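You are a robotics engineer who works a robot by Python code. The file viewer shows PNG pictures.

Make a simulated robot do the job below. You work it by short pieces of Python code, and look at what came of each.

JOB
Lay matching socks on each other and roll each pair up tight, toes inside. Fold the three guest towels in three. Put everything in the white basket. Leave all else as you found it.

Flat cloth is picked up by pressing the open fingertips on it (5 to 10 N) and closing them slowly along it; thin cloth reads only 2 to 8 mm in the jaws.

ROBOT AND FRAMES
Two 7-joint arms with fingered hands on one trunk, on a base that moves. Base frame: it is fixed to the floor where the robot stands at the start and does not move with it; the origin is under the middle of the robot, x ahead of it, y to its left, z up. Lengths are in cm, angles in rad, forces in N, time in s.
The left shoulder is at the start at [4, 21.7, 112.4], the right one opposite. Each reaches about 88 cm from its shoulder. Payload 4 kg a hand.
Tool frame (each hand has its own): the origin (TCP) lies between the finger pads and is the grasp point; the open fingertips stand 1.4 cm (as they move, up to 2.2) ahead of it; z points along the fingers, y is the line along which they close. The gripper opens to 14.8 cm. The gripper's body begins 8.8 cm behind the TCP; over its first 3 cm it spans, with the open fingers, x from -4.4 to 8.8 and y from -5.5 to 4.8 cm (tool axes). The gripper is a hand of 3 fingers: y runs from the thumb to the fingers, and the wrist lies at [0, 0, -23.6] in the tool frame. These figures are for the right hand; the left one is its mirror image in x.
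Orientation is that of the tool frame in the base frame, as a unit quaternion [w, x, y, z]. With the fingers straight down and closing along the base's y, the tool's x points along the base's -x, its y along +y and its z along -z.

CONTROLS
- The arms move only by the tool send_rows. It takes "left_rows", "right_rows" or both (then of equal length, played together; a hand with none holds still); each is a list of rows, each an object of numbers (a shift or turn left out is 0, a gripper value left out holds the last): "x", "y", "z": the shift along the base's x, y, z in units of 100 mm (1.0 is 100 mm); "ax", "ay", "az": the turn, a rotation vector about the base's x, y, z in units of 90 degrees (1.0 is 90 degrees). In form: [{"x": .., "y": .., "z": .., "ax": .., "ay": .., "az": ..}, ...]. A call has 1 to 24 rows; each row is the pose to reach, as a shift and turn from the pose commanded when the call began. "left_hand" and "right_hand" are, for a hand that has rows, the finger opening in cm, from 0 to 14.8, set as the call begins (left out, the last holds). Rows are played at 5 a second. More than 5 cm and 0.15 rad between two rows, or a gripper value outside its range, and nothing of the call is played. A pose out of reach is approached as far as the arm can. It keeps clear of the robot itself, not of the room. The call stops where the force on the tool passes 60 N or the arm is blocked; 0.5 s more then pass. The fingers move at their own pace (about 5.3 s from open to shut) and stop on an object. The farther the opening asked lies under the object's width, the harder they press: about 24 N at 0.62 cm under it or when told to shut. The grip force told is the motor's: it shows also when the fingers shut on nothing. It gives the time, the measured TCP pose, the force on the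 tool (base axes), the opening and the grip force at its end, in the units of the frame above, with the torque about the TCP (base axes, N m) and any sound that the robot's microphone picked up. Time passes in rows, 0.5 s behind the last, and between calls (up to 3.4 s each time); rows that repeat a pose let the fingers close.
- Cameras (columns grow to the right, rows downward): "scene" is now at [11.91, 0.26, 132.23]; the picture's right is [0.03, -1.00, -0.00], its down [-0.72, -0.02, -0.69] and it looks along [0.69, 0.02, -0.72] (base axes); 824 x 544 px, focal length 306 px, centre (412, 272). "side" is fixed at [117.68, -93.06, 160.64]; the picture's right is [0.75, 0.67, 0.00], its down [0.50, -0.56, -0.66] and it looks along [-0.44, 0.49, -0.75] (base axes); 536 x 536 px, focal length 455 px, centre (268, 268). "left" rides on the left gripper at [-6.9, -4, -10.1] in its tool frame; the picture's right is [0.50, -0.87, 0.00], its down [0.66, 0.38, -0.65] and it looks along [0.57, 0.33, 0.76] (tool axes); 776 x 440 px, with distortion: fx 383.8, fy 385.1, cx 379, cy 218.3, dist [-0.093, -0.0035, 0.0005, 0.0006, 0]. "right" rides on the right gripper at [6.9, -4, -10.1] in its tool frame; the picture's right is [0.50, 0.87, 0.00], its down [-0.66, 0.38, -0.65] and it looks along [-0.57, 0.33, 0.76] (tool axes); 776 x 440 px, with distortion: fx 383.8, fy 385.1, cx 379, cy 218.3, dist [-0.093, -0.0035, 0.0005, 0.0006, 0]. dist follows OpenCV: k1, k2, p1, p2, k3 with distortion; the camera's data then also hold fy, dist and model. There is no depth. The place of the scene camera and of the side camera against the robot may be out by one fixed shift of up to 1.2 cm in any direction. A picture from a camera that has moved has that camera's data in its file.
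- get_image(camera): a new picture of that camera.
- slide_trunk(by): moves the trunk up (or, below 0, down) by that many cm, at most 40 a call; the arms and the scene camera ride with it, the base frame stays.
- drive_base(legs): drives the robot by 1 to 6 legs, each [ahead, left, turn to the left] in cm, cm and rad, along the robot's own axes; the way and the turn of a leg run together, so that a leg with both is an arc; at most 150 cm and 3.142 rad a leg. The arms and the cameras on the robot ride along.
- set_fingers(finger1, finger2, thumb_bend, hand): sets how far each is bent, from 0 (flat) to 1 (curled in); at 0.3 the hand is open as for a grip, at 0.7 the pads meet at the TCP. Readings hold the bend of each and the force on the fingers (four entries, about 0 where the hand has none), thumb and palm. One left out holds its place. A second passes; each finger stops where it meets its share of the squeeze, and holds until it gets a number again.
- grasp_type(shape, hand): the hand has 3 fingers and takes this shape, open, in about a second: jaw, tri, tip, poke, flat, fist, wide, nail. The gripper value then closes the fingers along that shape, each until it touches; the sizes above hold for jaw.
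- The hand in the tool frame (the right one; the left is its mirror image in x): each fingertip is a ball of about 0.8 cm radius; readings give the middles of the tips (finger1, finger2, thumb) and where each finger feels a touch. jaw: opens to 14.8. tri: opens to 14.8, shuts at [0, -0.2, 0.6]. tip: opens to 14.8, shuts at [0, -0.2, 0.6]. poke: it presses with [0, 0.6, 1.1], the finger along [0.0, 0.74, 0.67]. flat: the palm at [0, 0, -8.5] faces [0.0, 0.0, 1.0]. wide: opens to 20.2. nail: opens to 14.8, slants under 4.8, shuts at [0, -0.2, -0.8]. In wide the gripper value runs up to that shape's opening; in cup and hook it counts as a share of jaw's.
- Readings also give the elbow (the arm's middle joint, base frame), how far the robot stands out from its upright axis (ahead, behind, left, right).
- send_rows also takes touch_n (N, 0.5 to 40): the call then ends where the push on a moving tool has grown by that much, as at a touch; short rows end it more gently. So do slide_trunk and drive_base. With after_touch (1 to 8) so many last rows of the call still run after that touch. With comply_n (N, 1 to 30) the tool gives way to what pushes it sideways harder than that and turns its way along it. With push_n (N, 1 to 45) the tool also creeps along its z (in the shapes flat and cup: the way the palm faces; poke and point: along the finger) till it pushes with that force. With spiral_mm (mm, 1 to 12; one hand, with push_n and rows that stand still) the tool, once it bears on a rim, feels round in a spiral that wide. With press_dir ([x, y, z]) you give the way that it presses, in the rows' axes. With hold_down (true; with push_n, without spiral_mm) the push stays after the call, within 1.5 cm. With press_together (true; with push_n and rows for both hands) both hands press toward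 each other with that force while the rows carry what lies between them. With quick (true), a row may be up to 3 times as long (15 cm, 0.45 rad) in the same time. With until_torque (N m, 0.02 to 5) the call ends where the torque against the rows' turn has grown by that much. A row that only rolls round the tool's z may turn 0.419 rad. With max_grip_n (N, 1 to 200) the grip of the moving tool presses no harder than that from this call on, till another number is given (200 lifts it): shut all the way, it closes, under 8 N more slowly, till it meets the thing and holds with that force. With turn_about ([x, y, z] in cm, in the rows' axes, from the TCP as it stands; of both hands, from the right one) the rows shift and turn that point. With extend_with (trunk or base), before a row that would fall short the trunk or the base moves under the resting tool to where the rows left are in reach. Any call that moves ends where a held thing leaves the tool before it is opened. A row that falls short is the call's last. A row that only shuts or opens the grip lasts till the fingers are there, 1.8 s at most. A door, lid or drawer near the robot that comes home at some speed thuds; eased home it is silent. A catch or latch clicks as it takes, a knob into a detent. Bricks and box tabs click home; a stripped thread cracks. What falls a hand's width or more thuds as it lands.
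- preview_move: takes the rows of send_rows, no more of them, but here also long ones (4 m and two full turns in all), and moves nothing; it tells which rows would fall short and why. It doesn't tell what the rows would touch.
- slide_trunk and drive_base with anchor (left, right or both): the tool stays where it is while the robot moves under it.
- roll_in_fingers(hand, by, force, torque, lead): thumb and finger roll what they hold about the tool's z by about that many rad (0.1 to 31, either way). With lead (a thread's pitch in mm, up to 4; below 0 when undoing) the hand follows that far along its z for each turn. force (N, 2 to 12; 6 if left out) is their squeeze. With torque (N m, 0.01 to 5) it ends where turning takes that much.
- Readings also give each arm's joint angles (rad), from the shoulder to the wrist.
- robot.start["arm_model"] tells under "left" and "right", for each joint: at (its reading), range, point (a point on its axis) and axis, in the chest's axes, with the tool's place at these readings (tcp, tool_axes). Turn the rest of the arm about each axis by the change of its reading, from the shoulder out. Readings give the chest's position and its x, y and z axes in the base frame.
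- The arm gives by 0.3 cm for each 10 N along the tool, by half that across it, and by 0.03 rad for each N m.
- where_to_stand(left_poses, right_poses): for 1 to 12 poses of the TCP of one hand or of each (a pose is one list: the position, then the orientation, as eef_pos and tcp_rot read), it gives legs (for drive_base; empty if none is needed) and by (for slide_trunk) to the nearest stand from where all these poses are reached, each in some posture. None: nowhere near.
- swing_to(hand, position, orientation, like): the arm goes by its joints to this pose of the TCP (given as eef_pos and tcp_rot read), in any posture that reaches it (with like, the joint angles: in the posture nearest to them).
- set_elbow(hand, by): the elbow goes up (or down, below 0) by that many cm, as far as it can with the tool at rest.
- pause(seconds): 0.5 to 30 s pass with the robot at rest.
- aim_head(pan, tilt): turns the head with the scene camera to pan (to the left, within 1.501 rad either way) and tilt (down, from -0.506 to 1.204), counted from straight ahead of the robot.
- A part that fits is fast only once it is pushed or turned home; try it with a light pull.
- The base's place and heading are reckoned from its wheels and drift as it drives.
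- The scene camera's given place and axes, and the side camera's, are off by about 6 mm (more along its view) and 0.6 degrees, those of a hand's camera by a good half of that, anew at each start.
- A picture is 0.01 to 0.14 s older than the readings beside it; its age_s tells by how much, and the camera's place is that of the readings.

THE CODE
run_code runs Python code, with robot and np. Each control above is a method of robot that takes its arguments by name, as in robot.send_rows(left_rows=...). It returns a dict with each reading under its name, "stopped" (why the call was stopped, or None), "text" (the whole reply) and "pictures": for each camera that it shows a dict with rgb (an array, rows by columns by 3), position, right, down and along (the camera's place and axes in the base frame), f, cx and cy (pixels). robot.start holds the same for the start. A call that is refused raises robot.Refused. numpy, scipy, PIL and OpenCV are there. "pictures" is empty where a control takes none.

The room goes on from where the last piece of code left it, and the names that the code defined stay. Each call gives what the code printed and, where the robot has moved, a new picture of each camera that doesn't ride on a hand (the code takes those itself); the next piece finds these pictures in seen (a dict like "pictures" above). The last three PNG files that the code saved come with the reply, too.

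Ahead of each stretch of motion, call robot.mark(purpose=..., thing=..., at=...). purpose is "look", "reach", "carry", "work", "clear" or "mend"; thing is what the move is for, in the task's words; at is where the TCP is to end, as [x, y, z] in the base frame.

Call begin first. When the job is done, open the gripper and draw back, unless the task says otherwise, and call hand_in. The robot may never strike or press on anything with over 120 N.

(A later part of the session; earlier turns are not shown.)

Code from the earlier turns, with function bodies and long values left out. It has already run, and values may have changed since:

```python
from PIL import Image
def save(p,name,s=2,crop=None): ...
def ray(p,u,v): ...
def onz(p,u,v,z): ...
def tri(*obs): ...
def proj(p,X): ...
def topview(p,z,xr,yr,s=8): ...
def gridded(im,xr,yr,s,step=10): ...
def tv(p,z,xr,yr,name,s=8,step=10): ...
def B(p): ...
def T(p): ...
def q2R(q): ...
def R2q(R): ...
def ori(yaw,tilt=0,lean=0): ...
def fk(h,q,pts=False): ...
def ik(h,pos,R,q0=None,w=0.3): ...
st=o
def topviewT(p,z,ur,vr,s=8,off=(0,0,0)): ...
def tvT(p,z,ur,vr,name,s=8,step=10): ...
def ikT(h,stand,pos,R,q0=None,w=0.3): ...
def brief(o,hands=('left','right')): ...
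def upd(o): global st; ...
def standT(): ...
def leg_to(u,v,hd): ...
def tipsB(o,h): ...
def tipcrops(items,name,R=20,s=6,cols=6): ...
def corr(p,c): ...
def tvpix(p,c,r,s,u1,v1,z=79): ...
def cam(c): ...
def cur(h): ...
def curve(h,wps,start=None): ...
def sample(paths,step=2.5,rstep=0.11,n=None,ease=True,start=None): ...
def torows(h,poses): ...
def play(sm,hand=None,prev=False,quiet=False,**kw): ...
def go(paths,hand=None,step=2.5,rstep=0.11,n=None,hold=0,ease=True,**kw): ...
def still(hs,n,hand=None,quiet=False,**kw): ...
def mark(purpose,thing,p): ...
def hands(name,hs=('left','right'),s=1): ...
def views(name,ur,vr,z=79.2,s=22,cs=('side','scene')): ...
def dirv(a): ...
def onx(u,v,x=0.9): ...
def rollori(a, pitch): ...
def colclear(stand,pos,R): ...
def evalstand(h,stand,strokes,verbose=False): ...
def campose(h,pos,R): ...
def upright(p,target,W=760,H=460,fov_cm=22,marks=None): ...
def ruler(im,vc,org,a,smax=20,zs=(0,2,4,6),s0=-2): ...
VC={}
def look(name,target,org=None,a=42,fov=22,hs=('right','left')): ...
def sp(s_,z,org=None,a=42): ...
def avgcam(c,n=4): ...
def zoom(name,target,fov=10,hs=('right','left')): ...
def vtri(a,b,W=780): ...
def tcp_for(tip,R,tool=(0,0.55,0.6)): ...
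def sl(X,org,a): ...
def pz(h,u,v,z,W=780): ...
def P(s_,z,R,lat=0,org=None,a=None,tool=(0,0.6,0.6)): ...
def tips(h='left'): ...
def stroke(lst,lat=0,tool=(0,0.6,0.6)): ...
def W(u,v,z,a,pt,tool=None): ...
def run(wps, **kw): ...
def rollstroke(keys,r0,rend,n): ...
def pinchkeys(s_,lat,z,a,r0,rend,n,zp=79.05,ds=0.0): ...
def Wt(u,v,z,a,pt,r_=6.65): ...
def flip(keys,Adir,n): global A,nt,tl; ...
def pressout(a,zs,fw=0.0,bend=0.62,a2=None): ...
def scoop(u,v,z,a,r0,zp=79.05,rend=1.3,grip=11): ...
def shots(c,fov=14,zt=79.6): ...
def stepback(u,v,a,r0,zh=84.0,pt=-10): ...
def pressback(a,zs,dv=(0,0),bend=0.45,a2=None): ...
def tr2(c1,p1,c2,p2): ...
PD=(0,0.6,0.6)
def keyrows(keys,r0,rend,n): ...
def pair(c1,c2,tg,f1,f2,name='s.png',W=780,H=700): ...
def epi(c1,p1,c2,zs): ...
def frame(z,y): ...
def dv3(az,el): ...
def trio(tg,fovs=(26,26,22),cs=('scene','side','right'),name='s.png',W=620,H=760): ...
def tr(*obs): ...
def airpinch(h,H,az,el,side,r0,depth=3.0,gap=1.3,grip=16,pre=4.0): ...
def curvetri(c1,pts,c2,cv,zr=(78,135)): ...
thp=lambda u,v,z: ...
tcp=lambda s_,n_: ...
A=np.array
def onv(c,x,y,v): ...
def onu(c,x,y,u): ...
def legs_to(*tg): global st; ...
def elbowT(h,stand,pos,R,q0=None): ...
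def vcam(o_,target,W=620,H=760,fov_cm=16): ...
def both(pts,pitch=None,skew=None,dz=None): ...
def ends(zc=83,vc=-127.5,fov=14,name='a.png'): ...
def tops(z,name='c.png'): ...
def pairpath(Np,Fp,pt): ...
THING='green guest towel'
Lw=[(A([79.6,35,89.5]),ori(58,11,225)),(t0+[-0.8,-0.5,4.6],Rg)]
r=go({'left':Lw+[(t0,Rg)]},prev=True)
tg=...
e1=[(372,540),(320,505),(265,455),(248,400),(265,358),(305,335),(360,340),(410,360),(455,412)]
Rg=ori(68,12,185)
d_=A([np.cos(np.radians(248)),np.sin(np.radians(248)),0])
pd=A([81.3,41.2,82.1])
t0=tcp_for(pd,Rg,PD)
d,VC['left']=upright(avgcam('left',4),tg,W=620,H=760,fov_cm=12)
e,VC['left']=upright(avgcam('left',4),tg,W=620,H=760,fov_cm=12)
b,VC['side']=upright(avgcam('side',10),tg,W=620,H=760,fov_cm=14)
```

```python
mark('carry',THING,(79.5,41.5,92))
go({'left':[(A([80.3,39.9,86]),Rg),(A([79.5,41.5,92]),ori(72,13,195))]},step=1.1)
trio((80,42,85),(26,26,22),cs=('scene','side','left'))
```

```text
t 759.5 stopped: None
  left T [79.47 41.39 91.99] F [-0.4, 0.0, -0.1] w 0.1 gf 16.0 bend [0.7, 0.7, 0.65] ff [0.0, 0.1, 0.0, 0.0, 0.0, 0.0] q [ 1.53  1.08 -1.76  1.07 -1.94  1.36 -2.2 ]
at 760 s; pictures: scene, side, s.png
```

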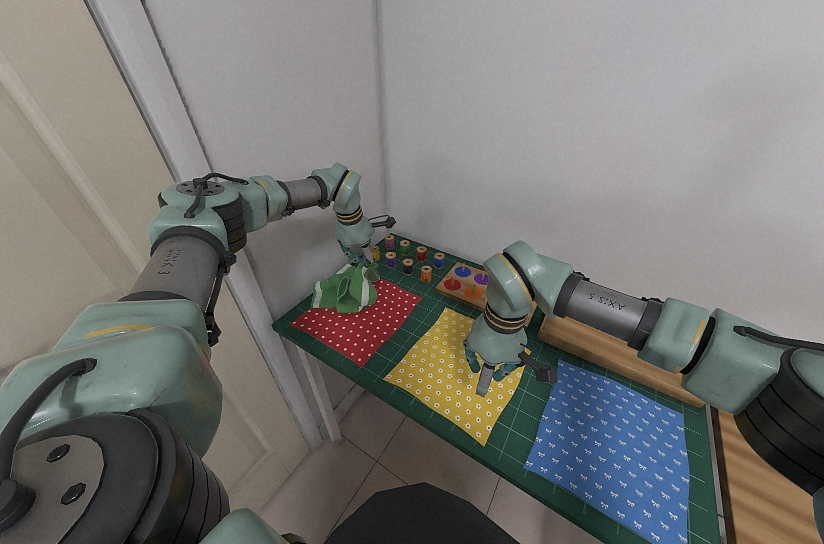

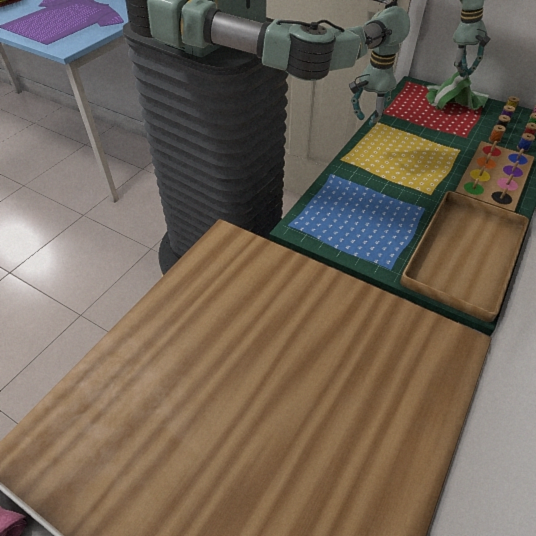

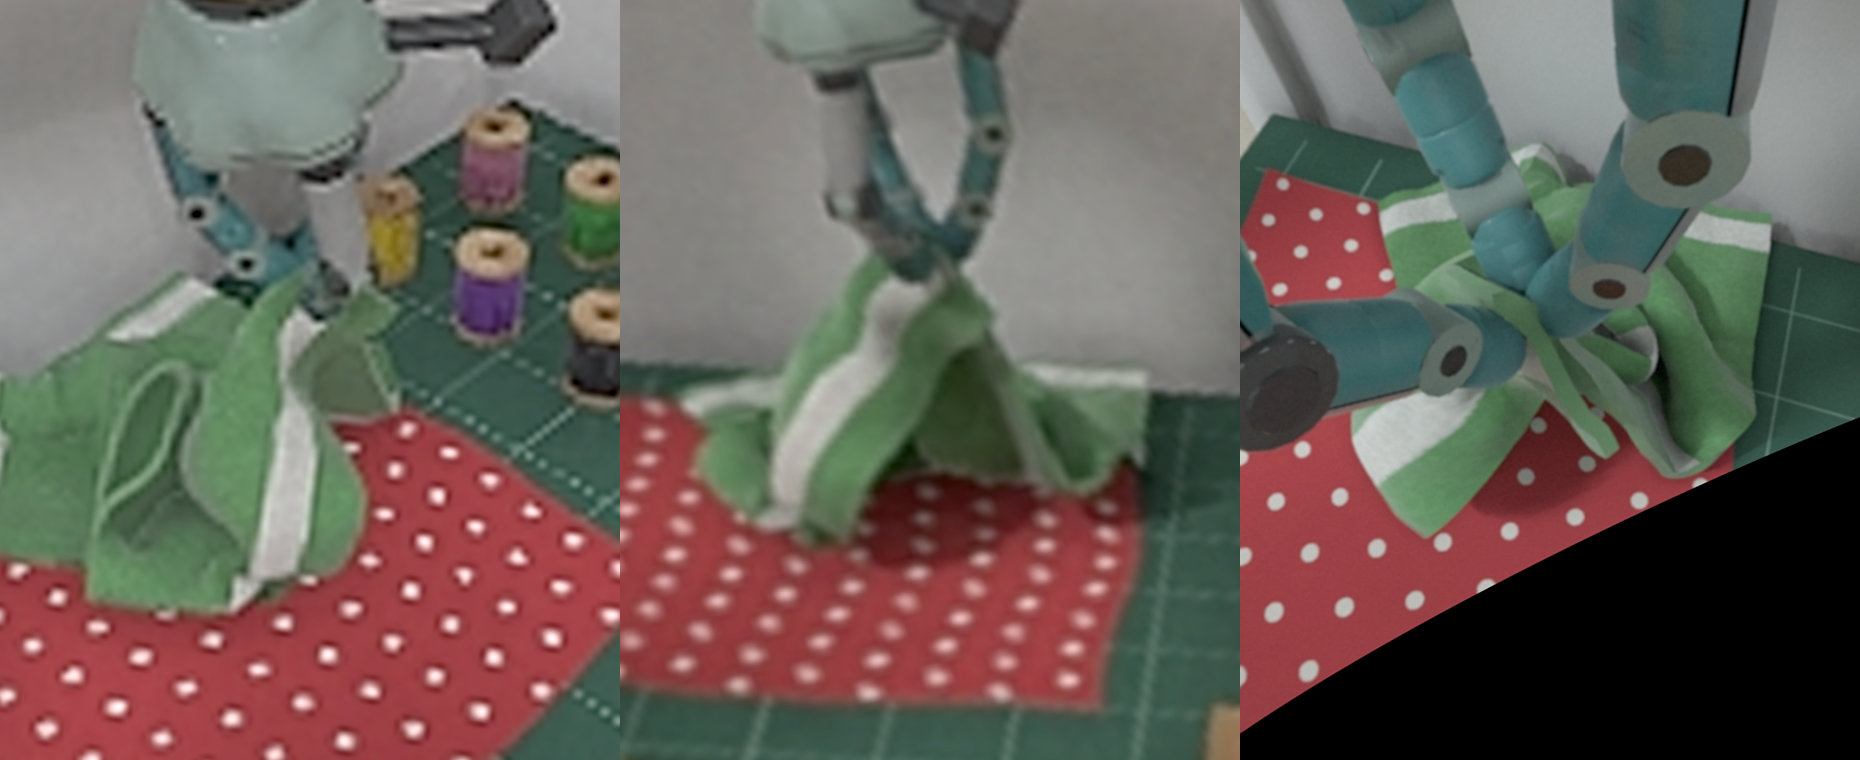

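```python
pr,Rr=cur('right')
Lw=[(A([78.5,44,104]),ori(80,16,205)),(A([77.5,44,118]),ori(90,20,205)),(A([76.5,39,124.5]),ori(98,20,200)),(A([75.8,20,125]),ori(115,16,190)),(A([75.7,3,125]),ori(128,14,185))]
Rw=[(pr,Rr),(pr+[0,-0.01,0],Rr),(A([65,-2,92.2]),ori(130)),(A([64.5,-8,92.7]),ori(145,2,250)),(A([64,-12,93]),ori(156,4,256))]
r=go({'left':Lw,'right':Rw},prev=True)
if 'every row is in reach' in r['text']:
    mark('carry',THING,Lw[-1][0])
    go({'left':Lw[:3]},step=2.0);print(T(st['left_elbow']))
    trio((77,40,100),(50,50,40),cs=('scene','side','left'))
```

```text
30 rows; every row is in reach
left fingertips at the last pose, as now bent (base frame): [[74.4, 17.4, 124.3], [73.7, 16.7, 124.1], [75.3, 15.7, 124.6]]
right fingertips at the last pose, as now bent (base frame): [[63.5, -1.7, 92.3], [64.5, 2.1, 92.6], [67.3, -0.6, 92.4]]
t 764.7 stopped: None
  left T [ 76.53  39.08 124.53] F [-0.2, 0.2, -0.2] w 0.14 gf 15.8 bend [0.7, 0.7, 0.65] ff [0.1, 0.1, 0.1, 0.0, 0.1, 0.0] q [ 2.26  1.04 -1.84  1.17 -2.28  2.1  -2.02]
[ 43.2384069   37.45691083 134.7       ]
at 766 s; pictures: scene, side, s.png
```

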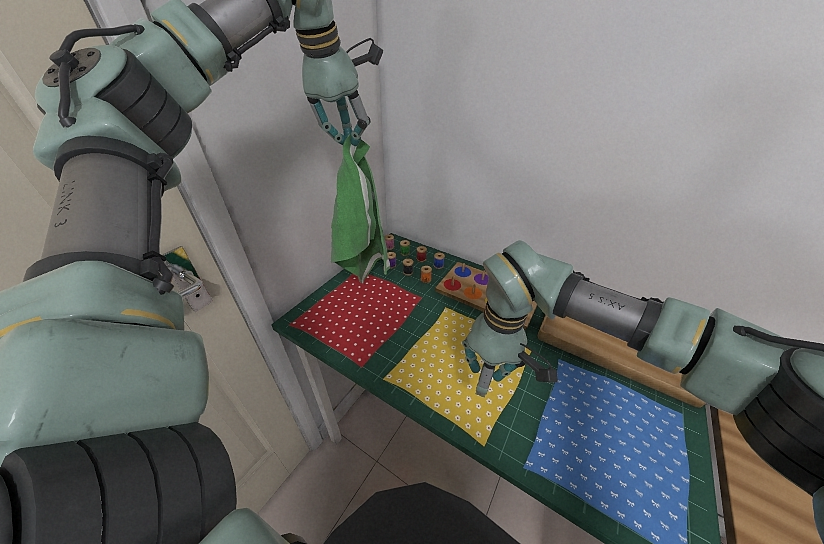

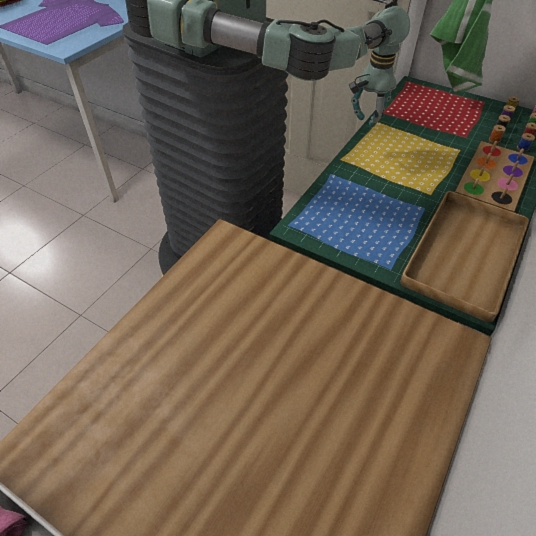

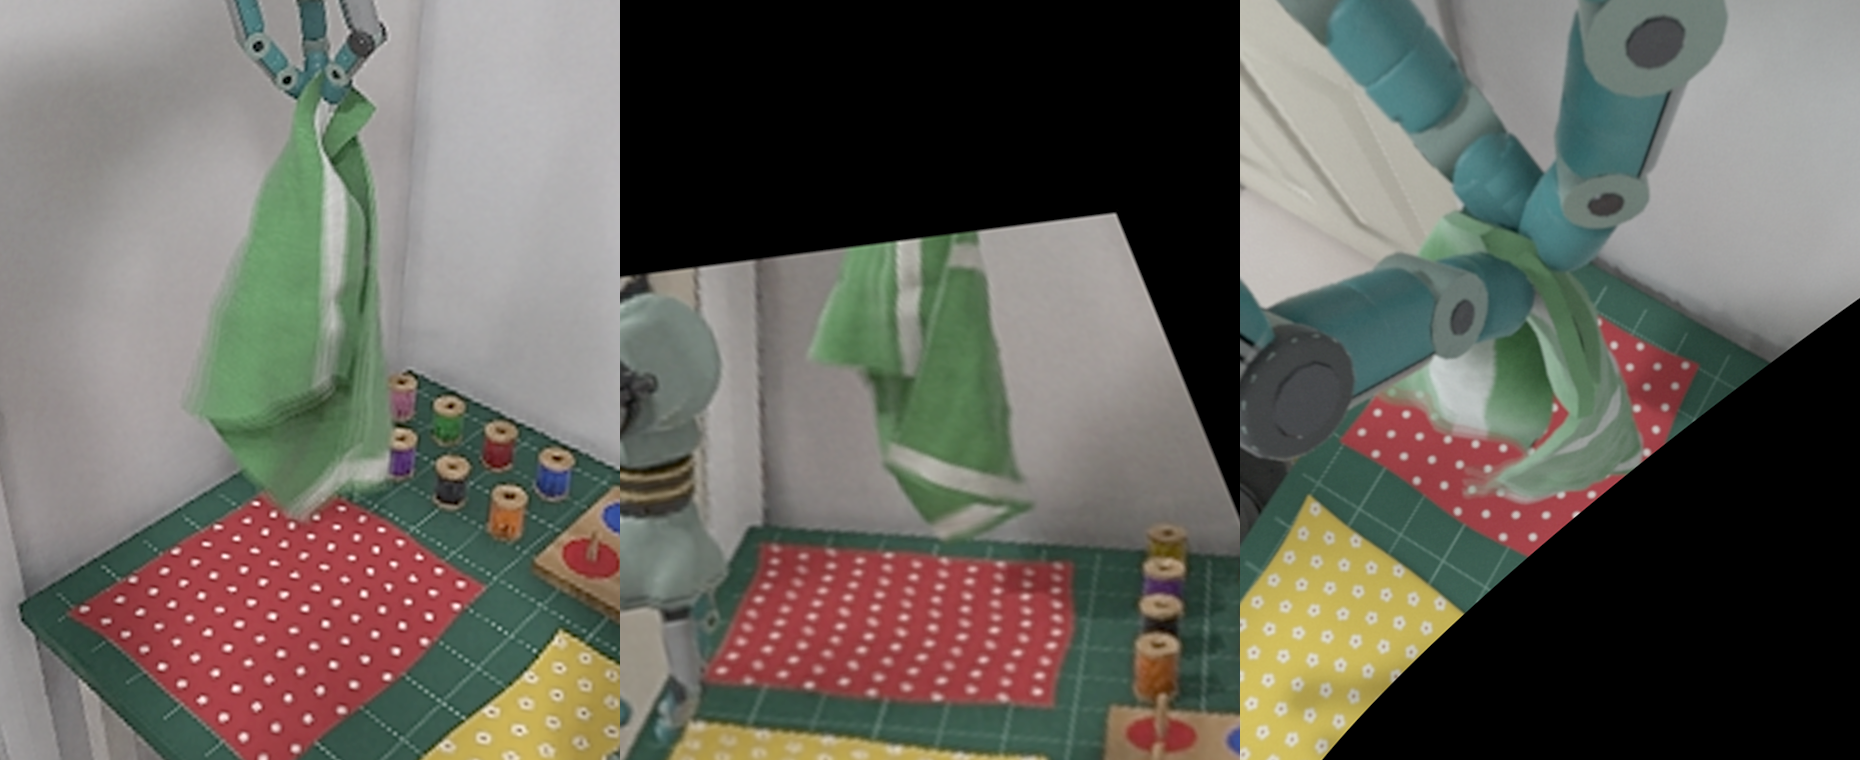

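```python
Lw2=[(A([75.8,22,124.5]),ori(90,17,190)),(A([75.7,3,123.5]),ori(80,14,185))]
Rw2=[(A([64.5,-8,92.7]),ori(160,2,250)),(A([63,-14,93]),ori(185,4,256))]
r=go({'left':Lw2,'right':Rw2},prev=True)
if 'every row is in reach' in r['text']:
    mark('carry',THING,(68,-87,123.5))
    go({'left':Lw2,'right':Rw2},step=2.6,quiet=True)
    upd(robot.drive_base(legs=legs_to((12,-36,-39.5),(14.6,-66.5,-39.5))));brief(st);print(standT())
```

```text
16 rows; every row is in reach
left fingertips at the last pose, as now bent (base frame): [[74.8, 16.8, 122.8], [73.8, 17.1, 122.6], [74.1, 15.2, 122.7]]
right fingertips at the last pose, as now bent (base frame): [[63.9, -4.5, 92.3], [62.9, -0.6, 92.6], [66.7, -1.6, 92.5]]
t 777.5 stopped: None
  left T [ 70.61 -85.19 123.56] F [0.0, 0.1, -0.3] w 0.1 gf 15.8 bend [0.7, 0.7, 0.65] ff [0.0, 0.0, 0.1, 0.1, 0.0, 0.1] q [ 2.11  0.57 -1.63  1.51 -2.08  2.13 -1.48]
  right T [ 50.44 -91.73  93.08] F [-0.6, -0.2, -0.2] w 2.92 gf 0.0 bend [0.62, 0.62, 0.62] ff [0.0, 0.1, 0.1, 0.0, 0.1, 0.0] q [ 1.58  0.25 -1.75  1.83 -2.1   1.59  0.98]
(np.float64(15.57), np.float64(-65.67), np.float64(-38.67), 121.82)
at 778 s; pictures: scene, side
```

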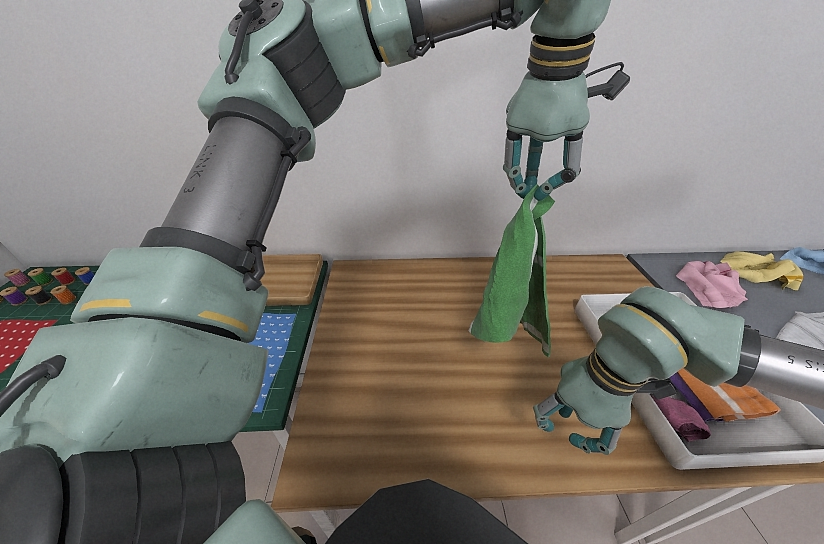

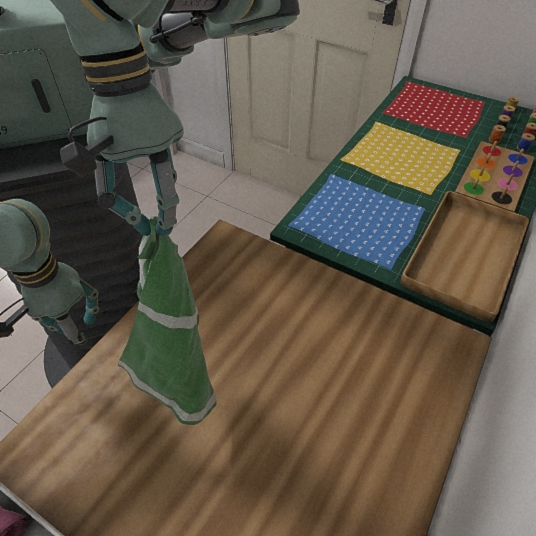

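```python
p=cur('left')[0]
trio((p[0],p[1],101),(36,36,30),cs=('scene','side','right'),H=900)
save(avgcam('left'),'a.png',1.5)
```

```text
at 780 s; pictures: s.png, a.png
```

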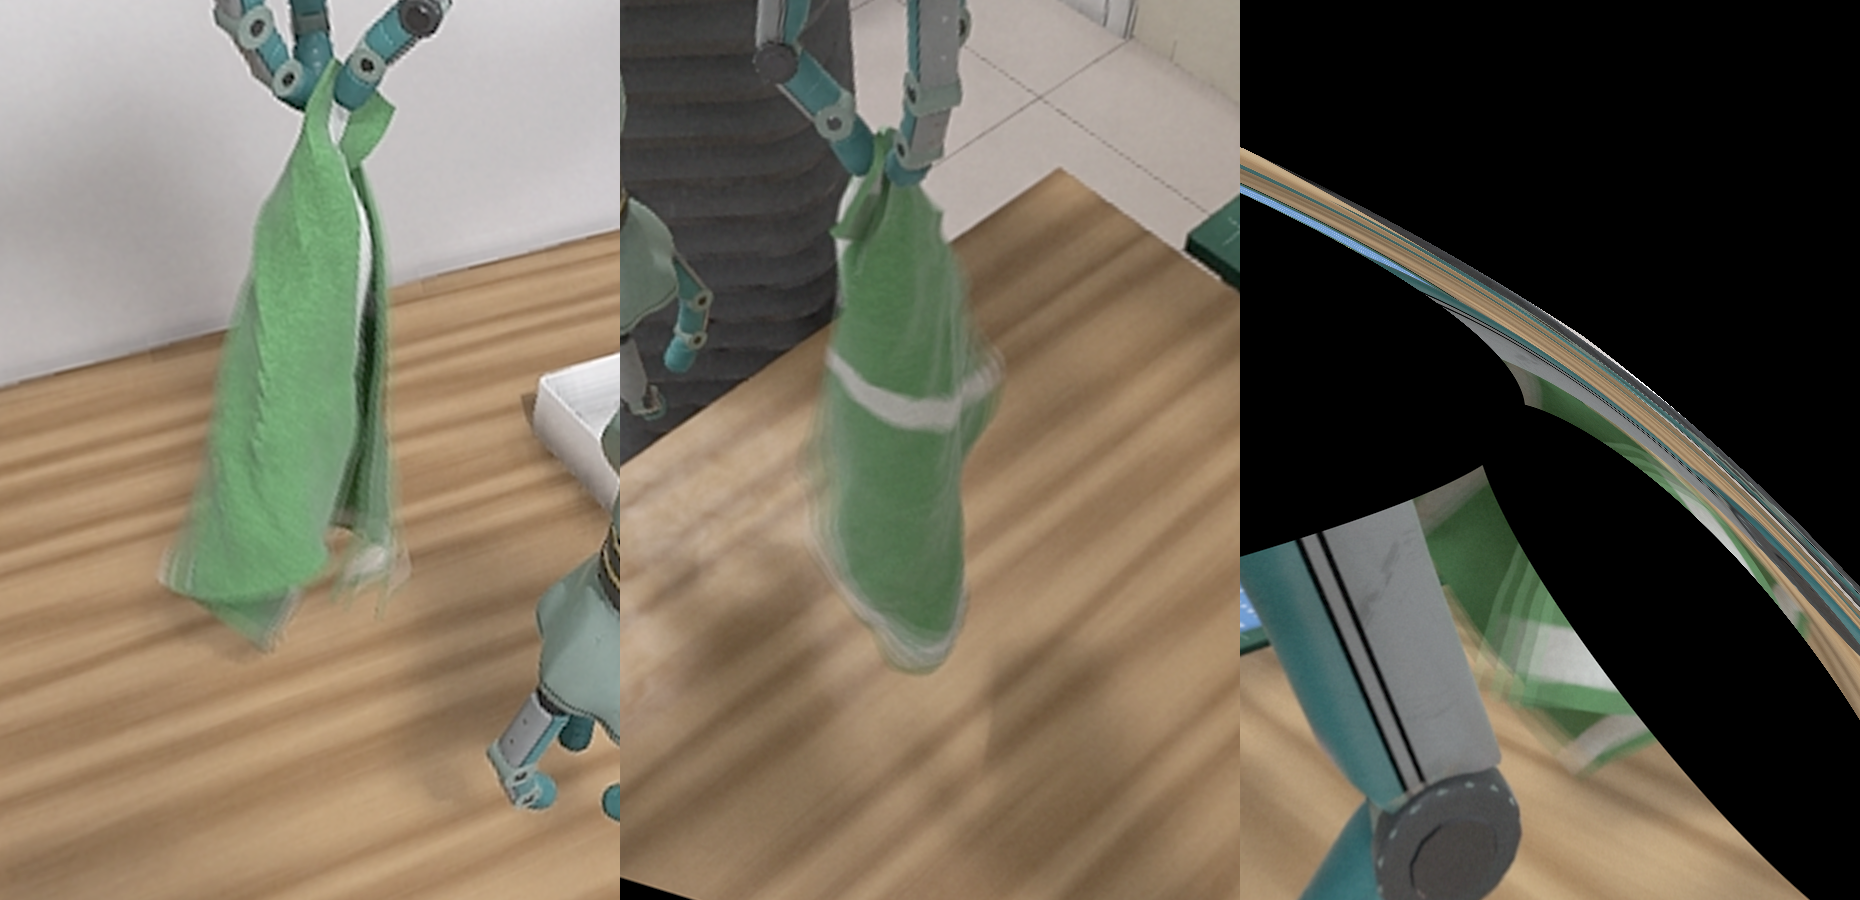

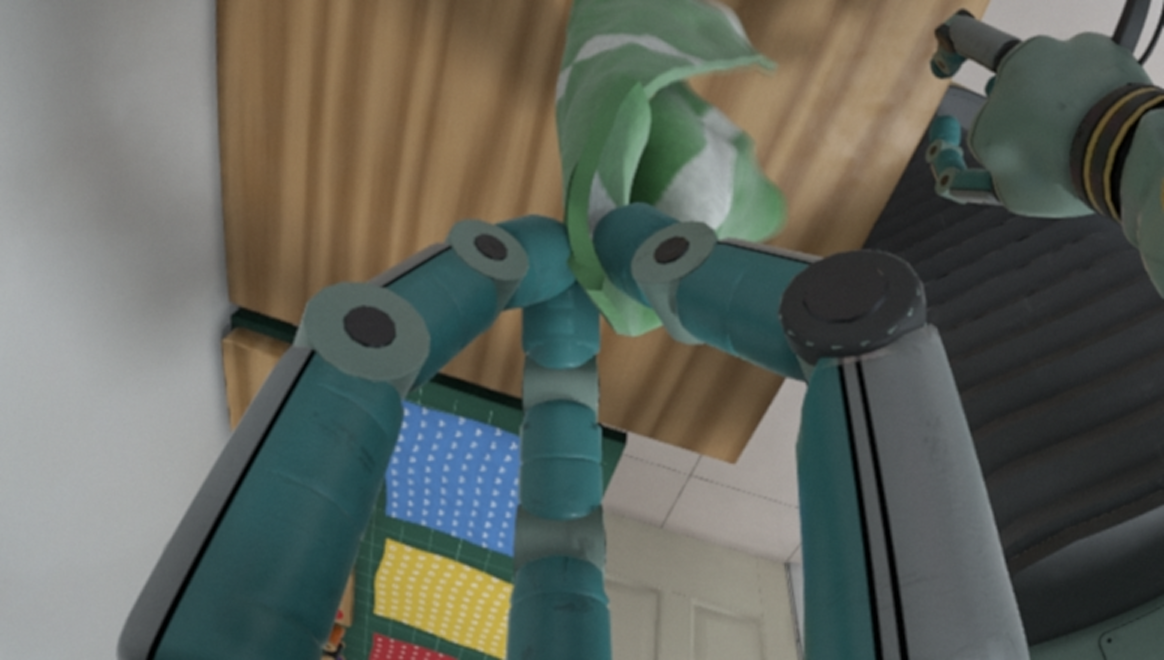

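```python
ims=[]
for k in range(4):
    sd=cam('side');ims.append(upright(sd,(p[0],p[1],97),W=460,H=700,fov_cm=30)[0])
Image.fromarray(np.hstack(ims)).save('b.png')
```

```text
at 784 s; pictures: b.png
```

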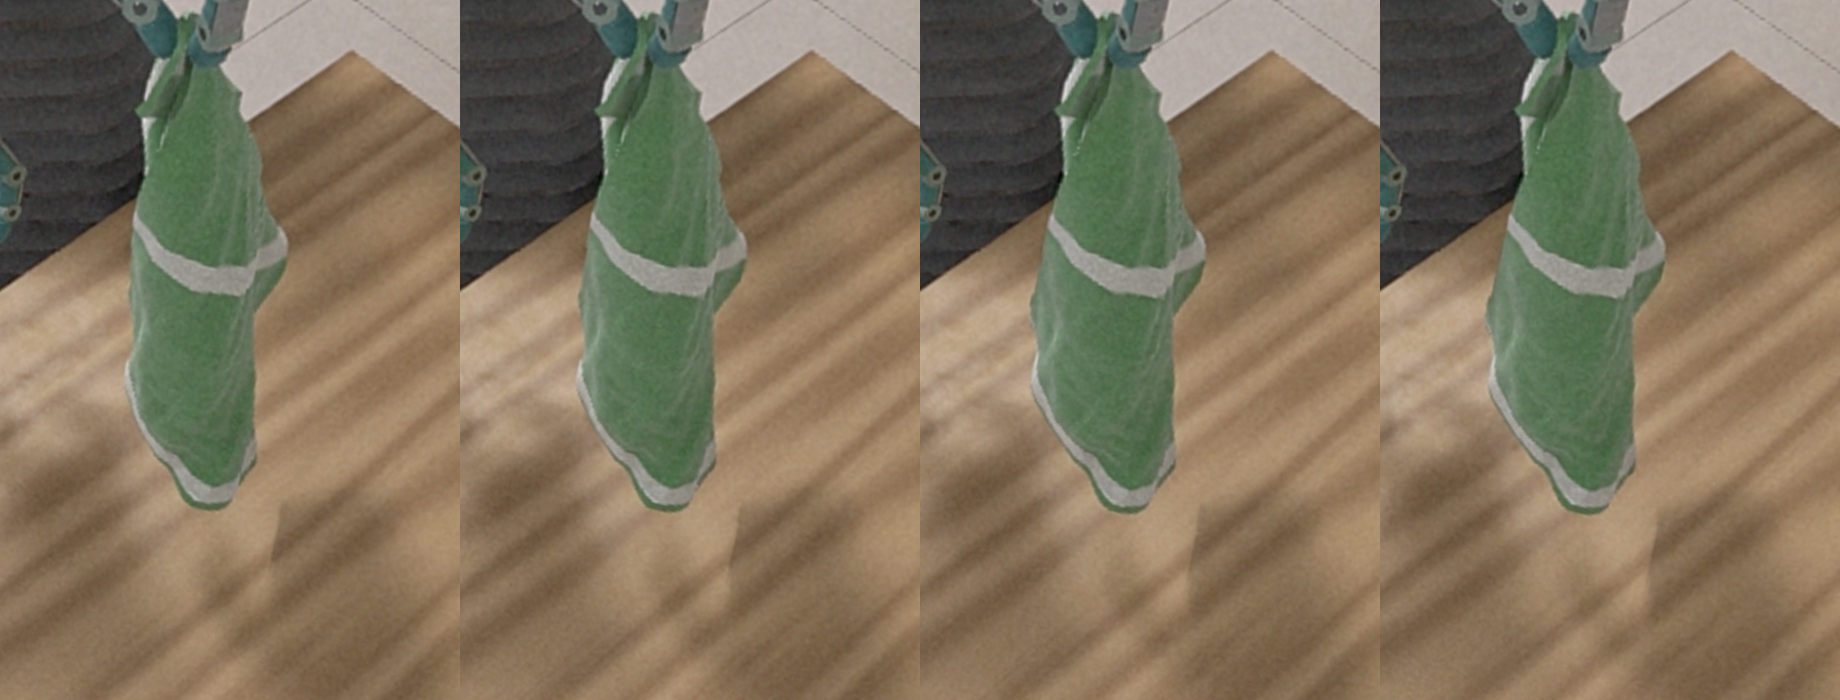

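```python
ims=[]
for c in ('scene','side'):
    a,VC[c]=upright(cam(c),(p[0],p[1],97),W=620,H=900,fov_cm=30);ims.append(a)
a,VC['left']=upright(cam('left'),(p[0],p[1],97),W=620,H=900,fov_cm=30);ims.append(a)
Image.fromarray(np.hstack(ims)).save('b.png')
```

```text
at 785 s; pictures: b.png
```

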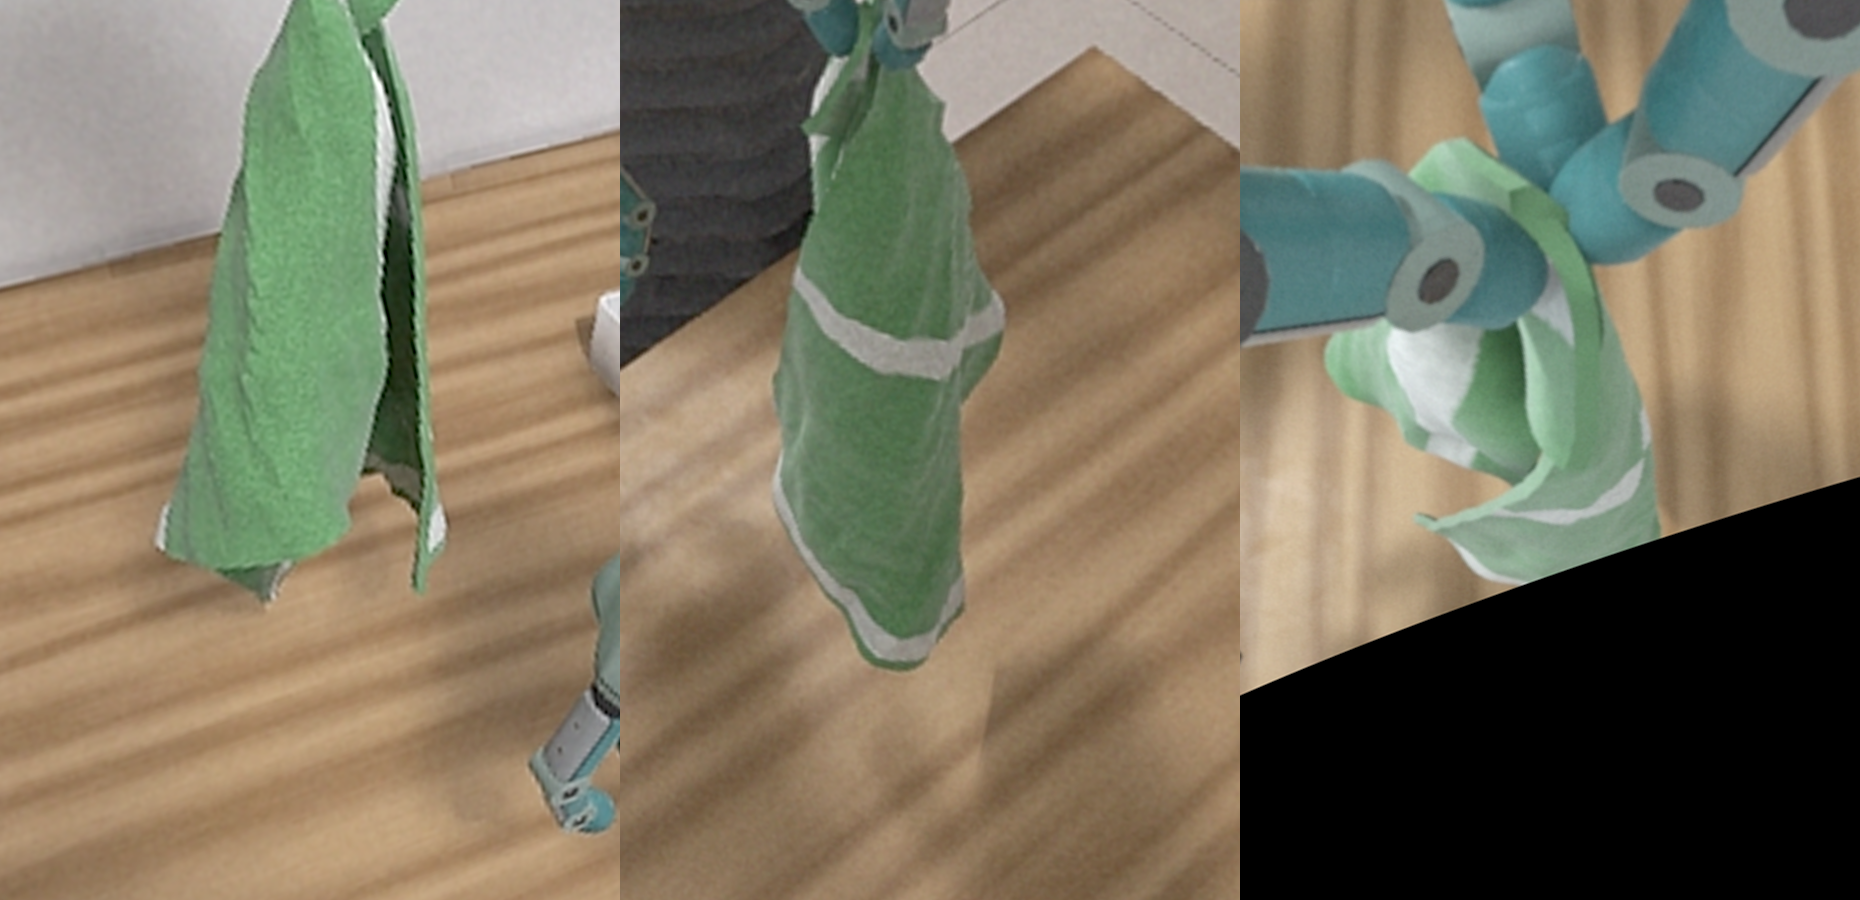

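```python
print(cur('left'),cur('right'))
```

```text
(array([ 70.60581146, -85.19137684, 123.56      ]), Rotation.from_matrix(array([[-0.6788411 ,  0.70457491,  0.20675819],
                            [ 0.69640127,  0.70704349, -0.12294218],
                            [-0.23280901,  0.06052846, -0.97063704]]))) (array([ 50.4390579 , -91.73061615,  93.08      ]), Rotation.from_matrix(array([[-0.50387954, -0.86227599,  0.0508481 ],
                            [-0.86120034,  0.50604786,  0.04742923],
                            [-0.06662866, -0.01989178, -0.99757954]])))
at 785 s; pictures: none, as the robot has not moved
```

```python
trio((69,-85,103),fovs=(42,42,42),name='s.png')
save(cam('side'),'a.png',2)
save(cam('scene'),'b.png',2)
```

```text
at 785 s; pictures: s.png, a.png, b.png
```

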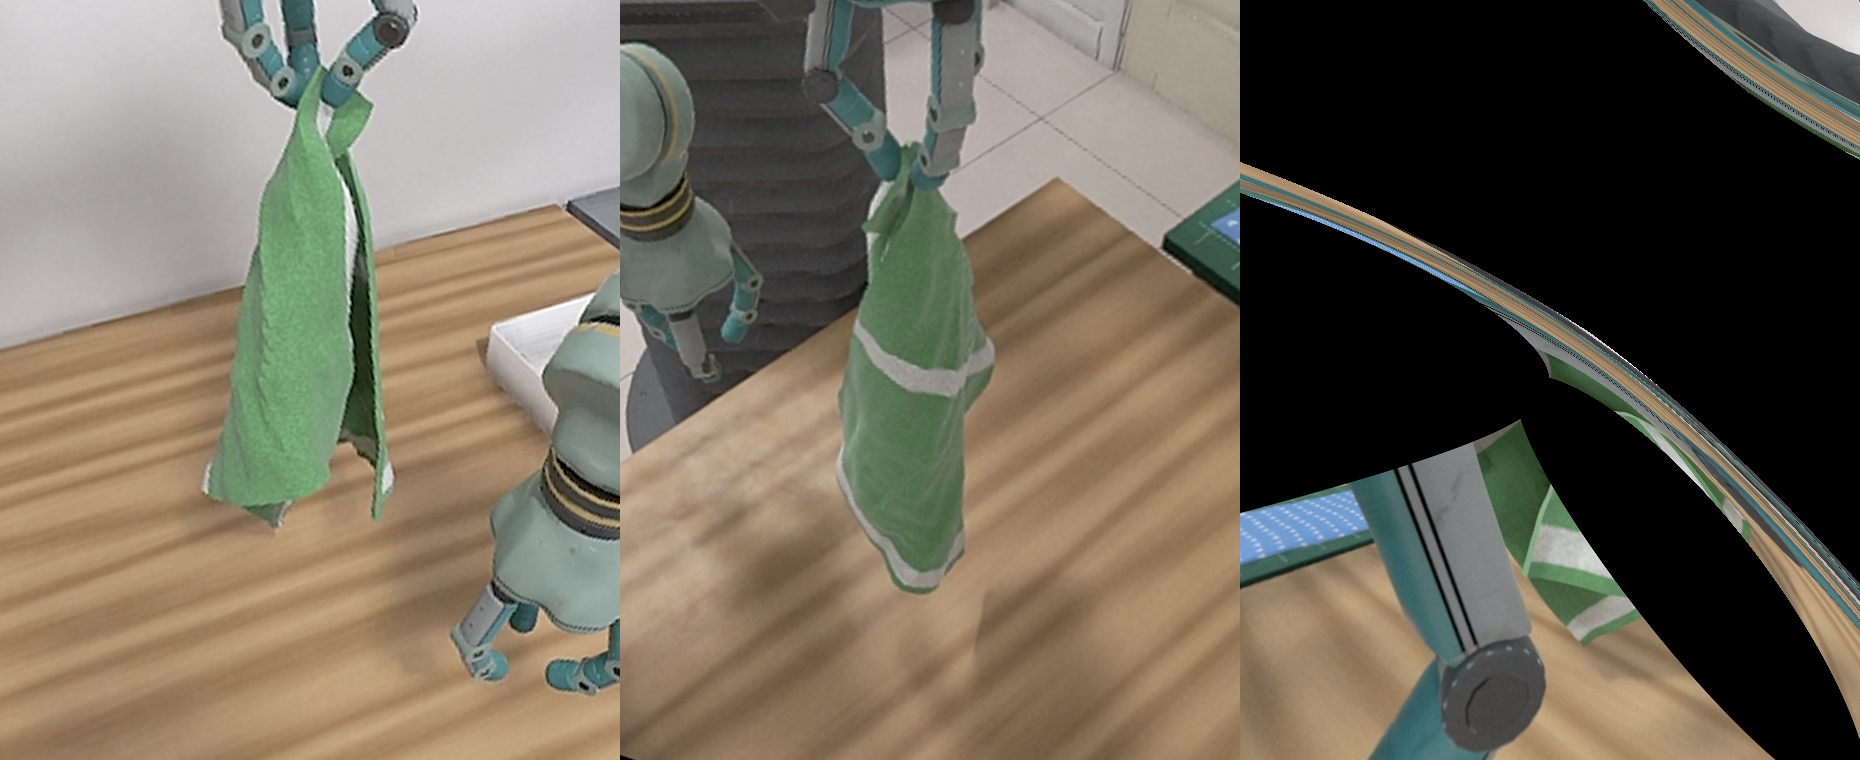

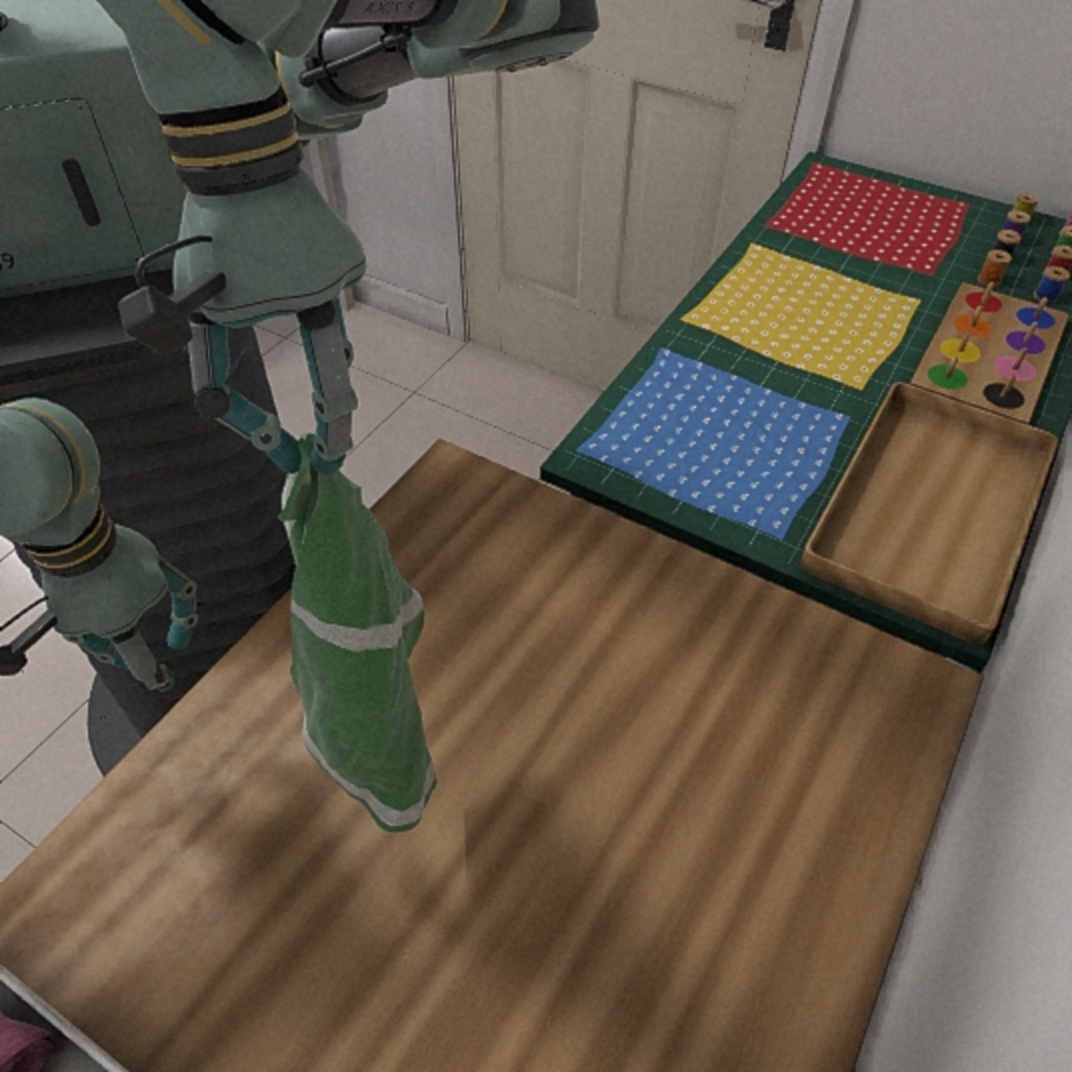

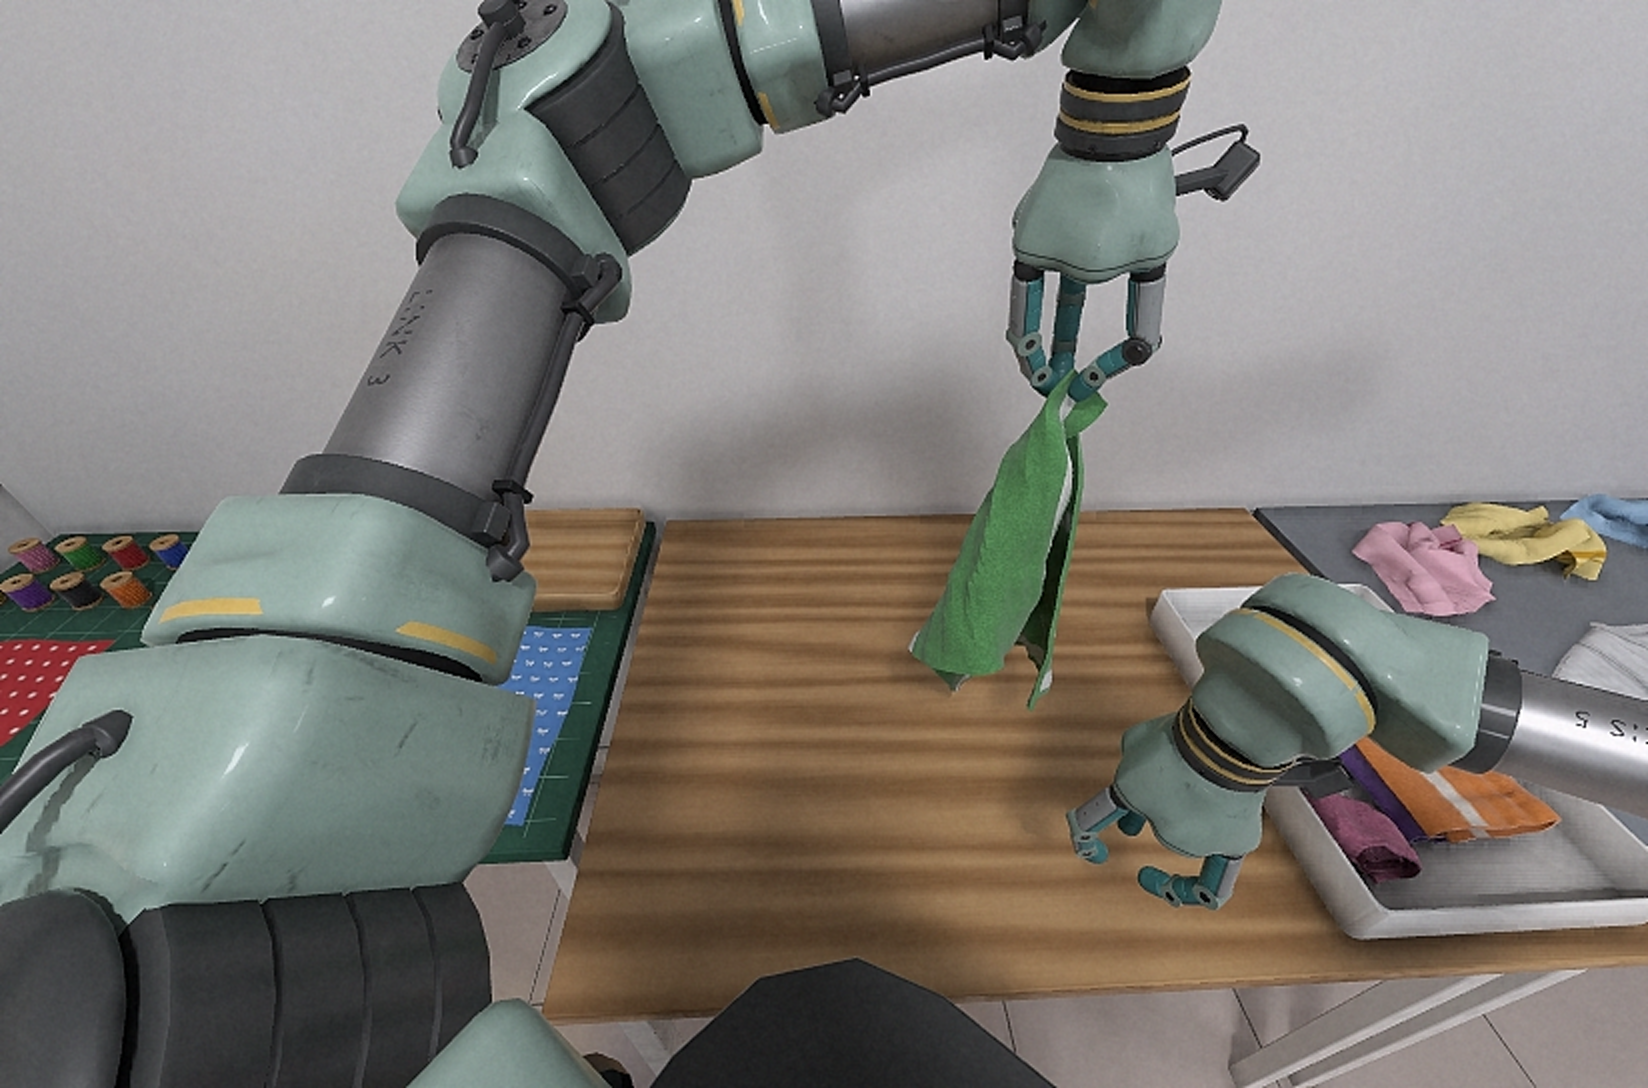

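```python
print(tr(('scene',378,520),('side',841-620,482)))
print(tr(('scene',277,528),('side',935-620,590)))
print(curvetri('scene',[(378,520),(385,480),(335,470),(205,492),(277,528)],'side',[(838-620,470),(860-620,520),(890-620,575),(915-620,593),(940-620,590),(965-620,550),(965-620,420),(995-620,360)]))
RL=ori(45,10,170)
path={'left':[(A([69.8,-85.5,118.5]),cur('left')[1]),(A([69.2,-83,115]),ori(45,13,150)),(A([68.6,-77,111.5]),ori(45,12,150)),(A([68,-69,105.5]),ori(45,12,130)),(A([67.5,-61,98]),ori(45,14,110)),(A([67.2,-56,92]),ori(45,16,100))]}
go(path,prev=True,step=1.5)
print(standT())
for p,R in path['left']: print(elbowT('left',standT(),p,R))
```

```text
(array([ 65.14, -89.81,  89.93]), array([0.77, 0.77]))
(array([ 74.03, -86.23,  80.34]), array([2.04, 2.04]))
[([68.2, -90.7, 86.2], 0.2), ([69.0, -91.6, 89.8], 0.2), ([74.8, -90.0, 85.9], 0.2), ([67.8, -76.6, 96.8], 7.7), ([71.0, -82.9, 86.0], 0.2)]
32 rows; every row is in reach
left fingertips at the last pose, as now bent (base frame): [[76.9, -43.3, 91.2], [76.1, -42.7, 91.0], [75.4, -44.4, 91.6]]
(np.float64(15.57), np.float64(-65.67), np.float64(-38.67), 121.82)
(array([ 2.04,  0.59, -1.66,  1.61, -2.06,  2.  , -1.34]), 0.0, array([ 32.5, -51.4, 121.4]), array([ 66. , -55.3, 135.8]), array([ 64.9, -82.6, 141.4]))
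(array([ 2.01,  0.67, -1.68,  1.75, -2.05,  1.94, -1.25]), 0.0, array([ 32.5, -51.4, 121.4]), array([ 66.9, -52.8, 134.1]), array([ 64.6, -80.4, 138. ]))
(array([ 1.99,  0.84, -1.71,  1.96, -2.06,  1.9 , -1.19]), 0.0, array([ 32.5, -51.4, 121.4]), array([ 67.3, -46.9, 131.9]), array([ 64.4, -74.6, 134.6]))
(array([ 1.94,  1.13, -1.78,  2.18, -2.06,  1.74, -1.17]), 0.0, array([ 32.5, -51.4, 121.4]), array([ 65.8, -37.3, 127.5]), array([ 64.8, -65.3, 128.6]))
(array([ 1.84,  1.44, -1.89,  2.28, -2.09,  1.52, -1.28]), 0.0, array([ 32.5, -51.4, 121.4]), array([ 60.8, -28.2, 122.5]), array([ 65.5, -55.7, 120.9]))
(array([ 1.74,  1.6 , -2.  ,  2.24, -2.08,  1.3 , -1.4 ]), 0.01, array([ 32.5, -51.4, 121.4]), array([ 56.7, -23.9, 120.4]), array([ 66.1, -49.6, 114.7]))
at 785 s; pictures: scene, side
```

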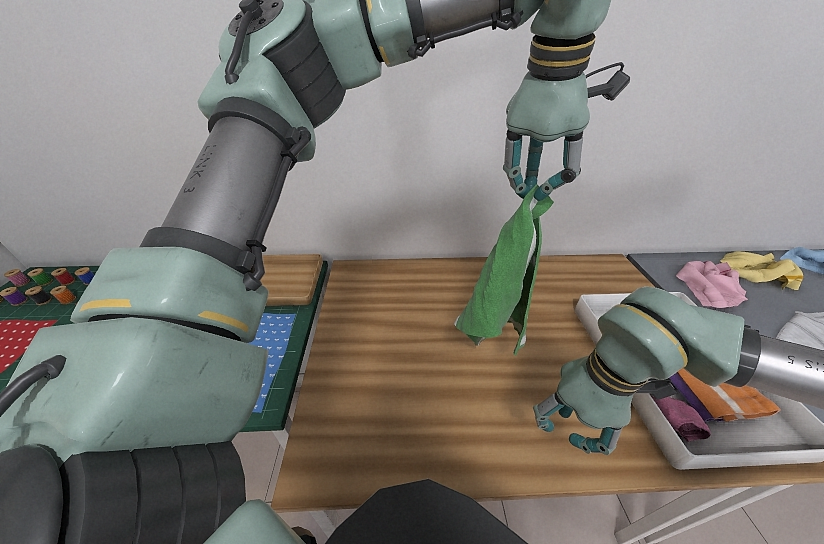

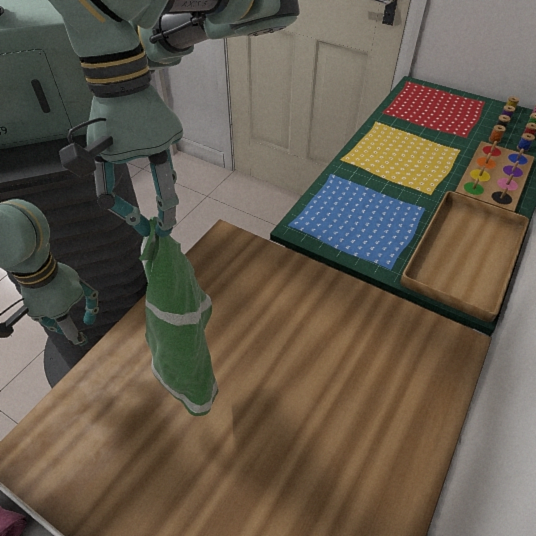

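```python
path={'left':[(A([69.6,-86.5,118.5]),cur('left')[1]),(A([68.8,-84,115]),ori(45,13,150)),(A([68,-78.5,111.3]),ori(45,12,150)),(A([67.3,-70.5,105.3]),ori(45,12,130)),(A([66.8,-62.5,98]),ori(45,14,110)),(A([66.5,-58,92.5]),ori(45,16,100))]}
mark('work',THING,path['left'][-1][0])
go(path,step=1.6)
views('a.png',(46,86),(-105,-50),78.5,18)
trio((66,-78,81),fovs=(42,42,42),name='s.png')
```

```text
t 792.8 stopped: None
  left T [ 66.59 -57.98  92.38] F [0.0, 0.0, 0.2] w 0.1 gf 16.1 bend [0.7, 0.7, 0.65] ff [0.0, 0.1, 0.1, 0.1, 0.1, 0.0] q [ 1.43  1.56 -1.68  2.28 -2.12  1.29 -1.3 ]
at 793 s; pictures: scene, side, a.png, s.png
```

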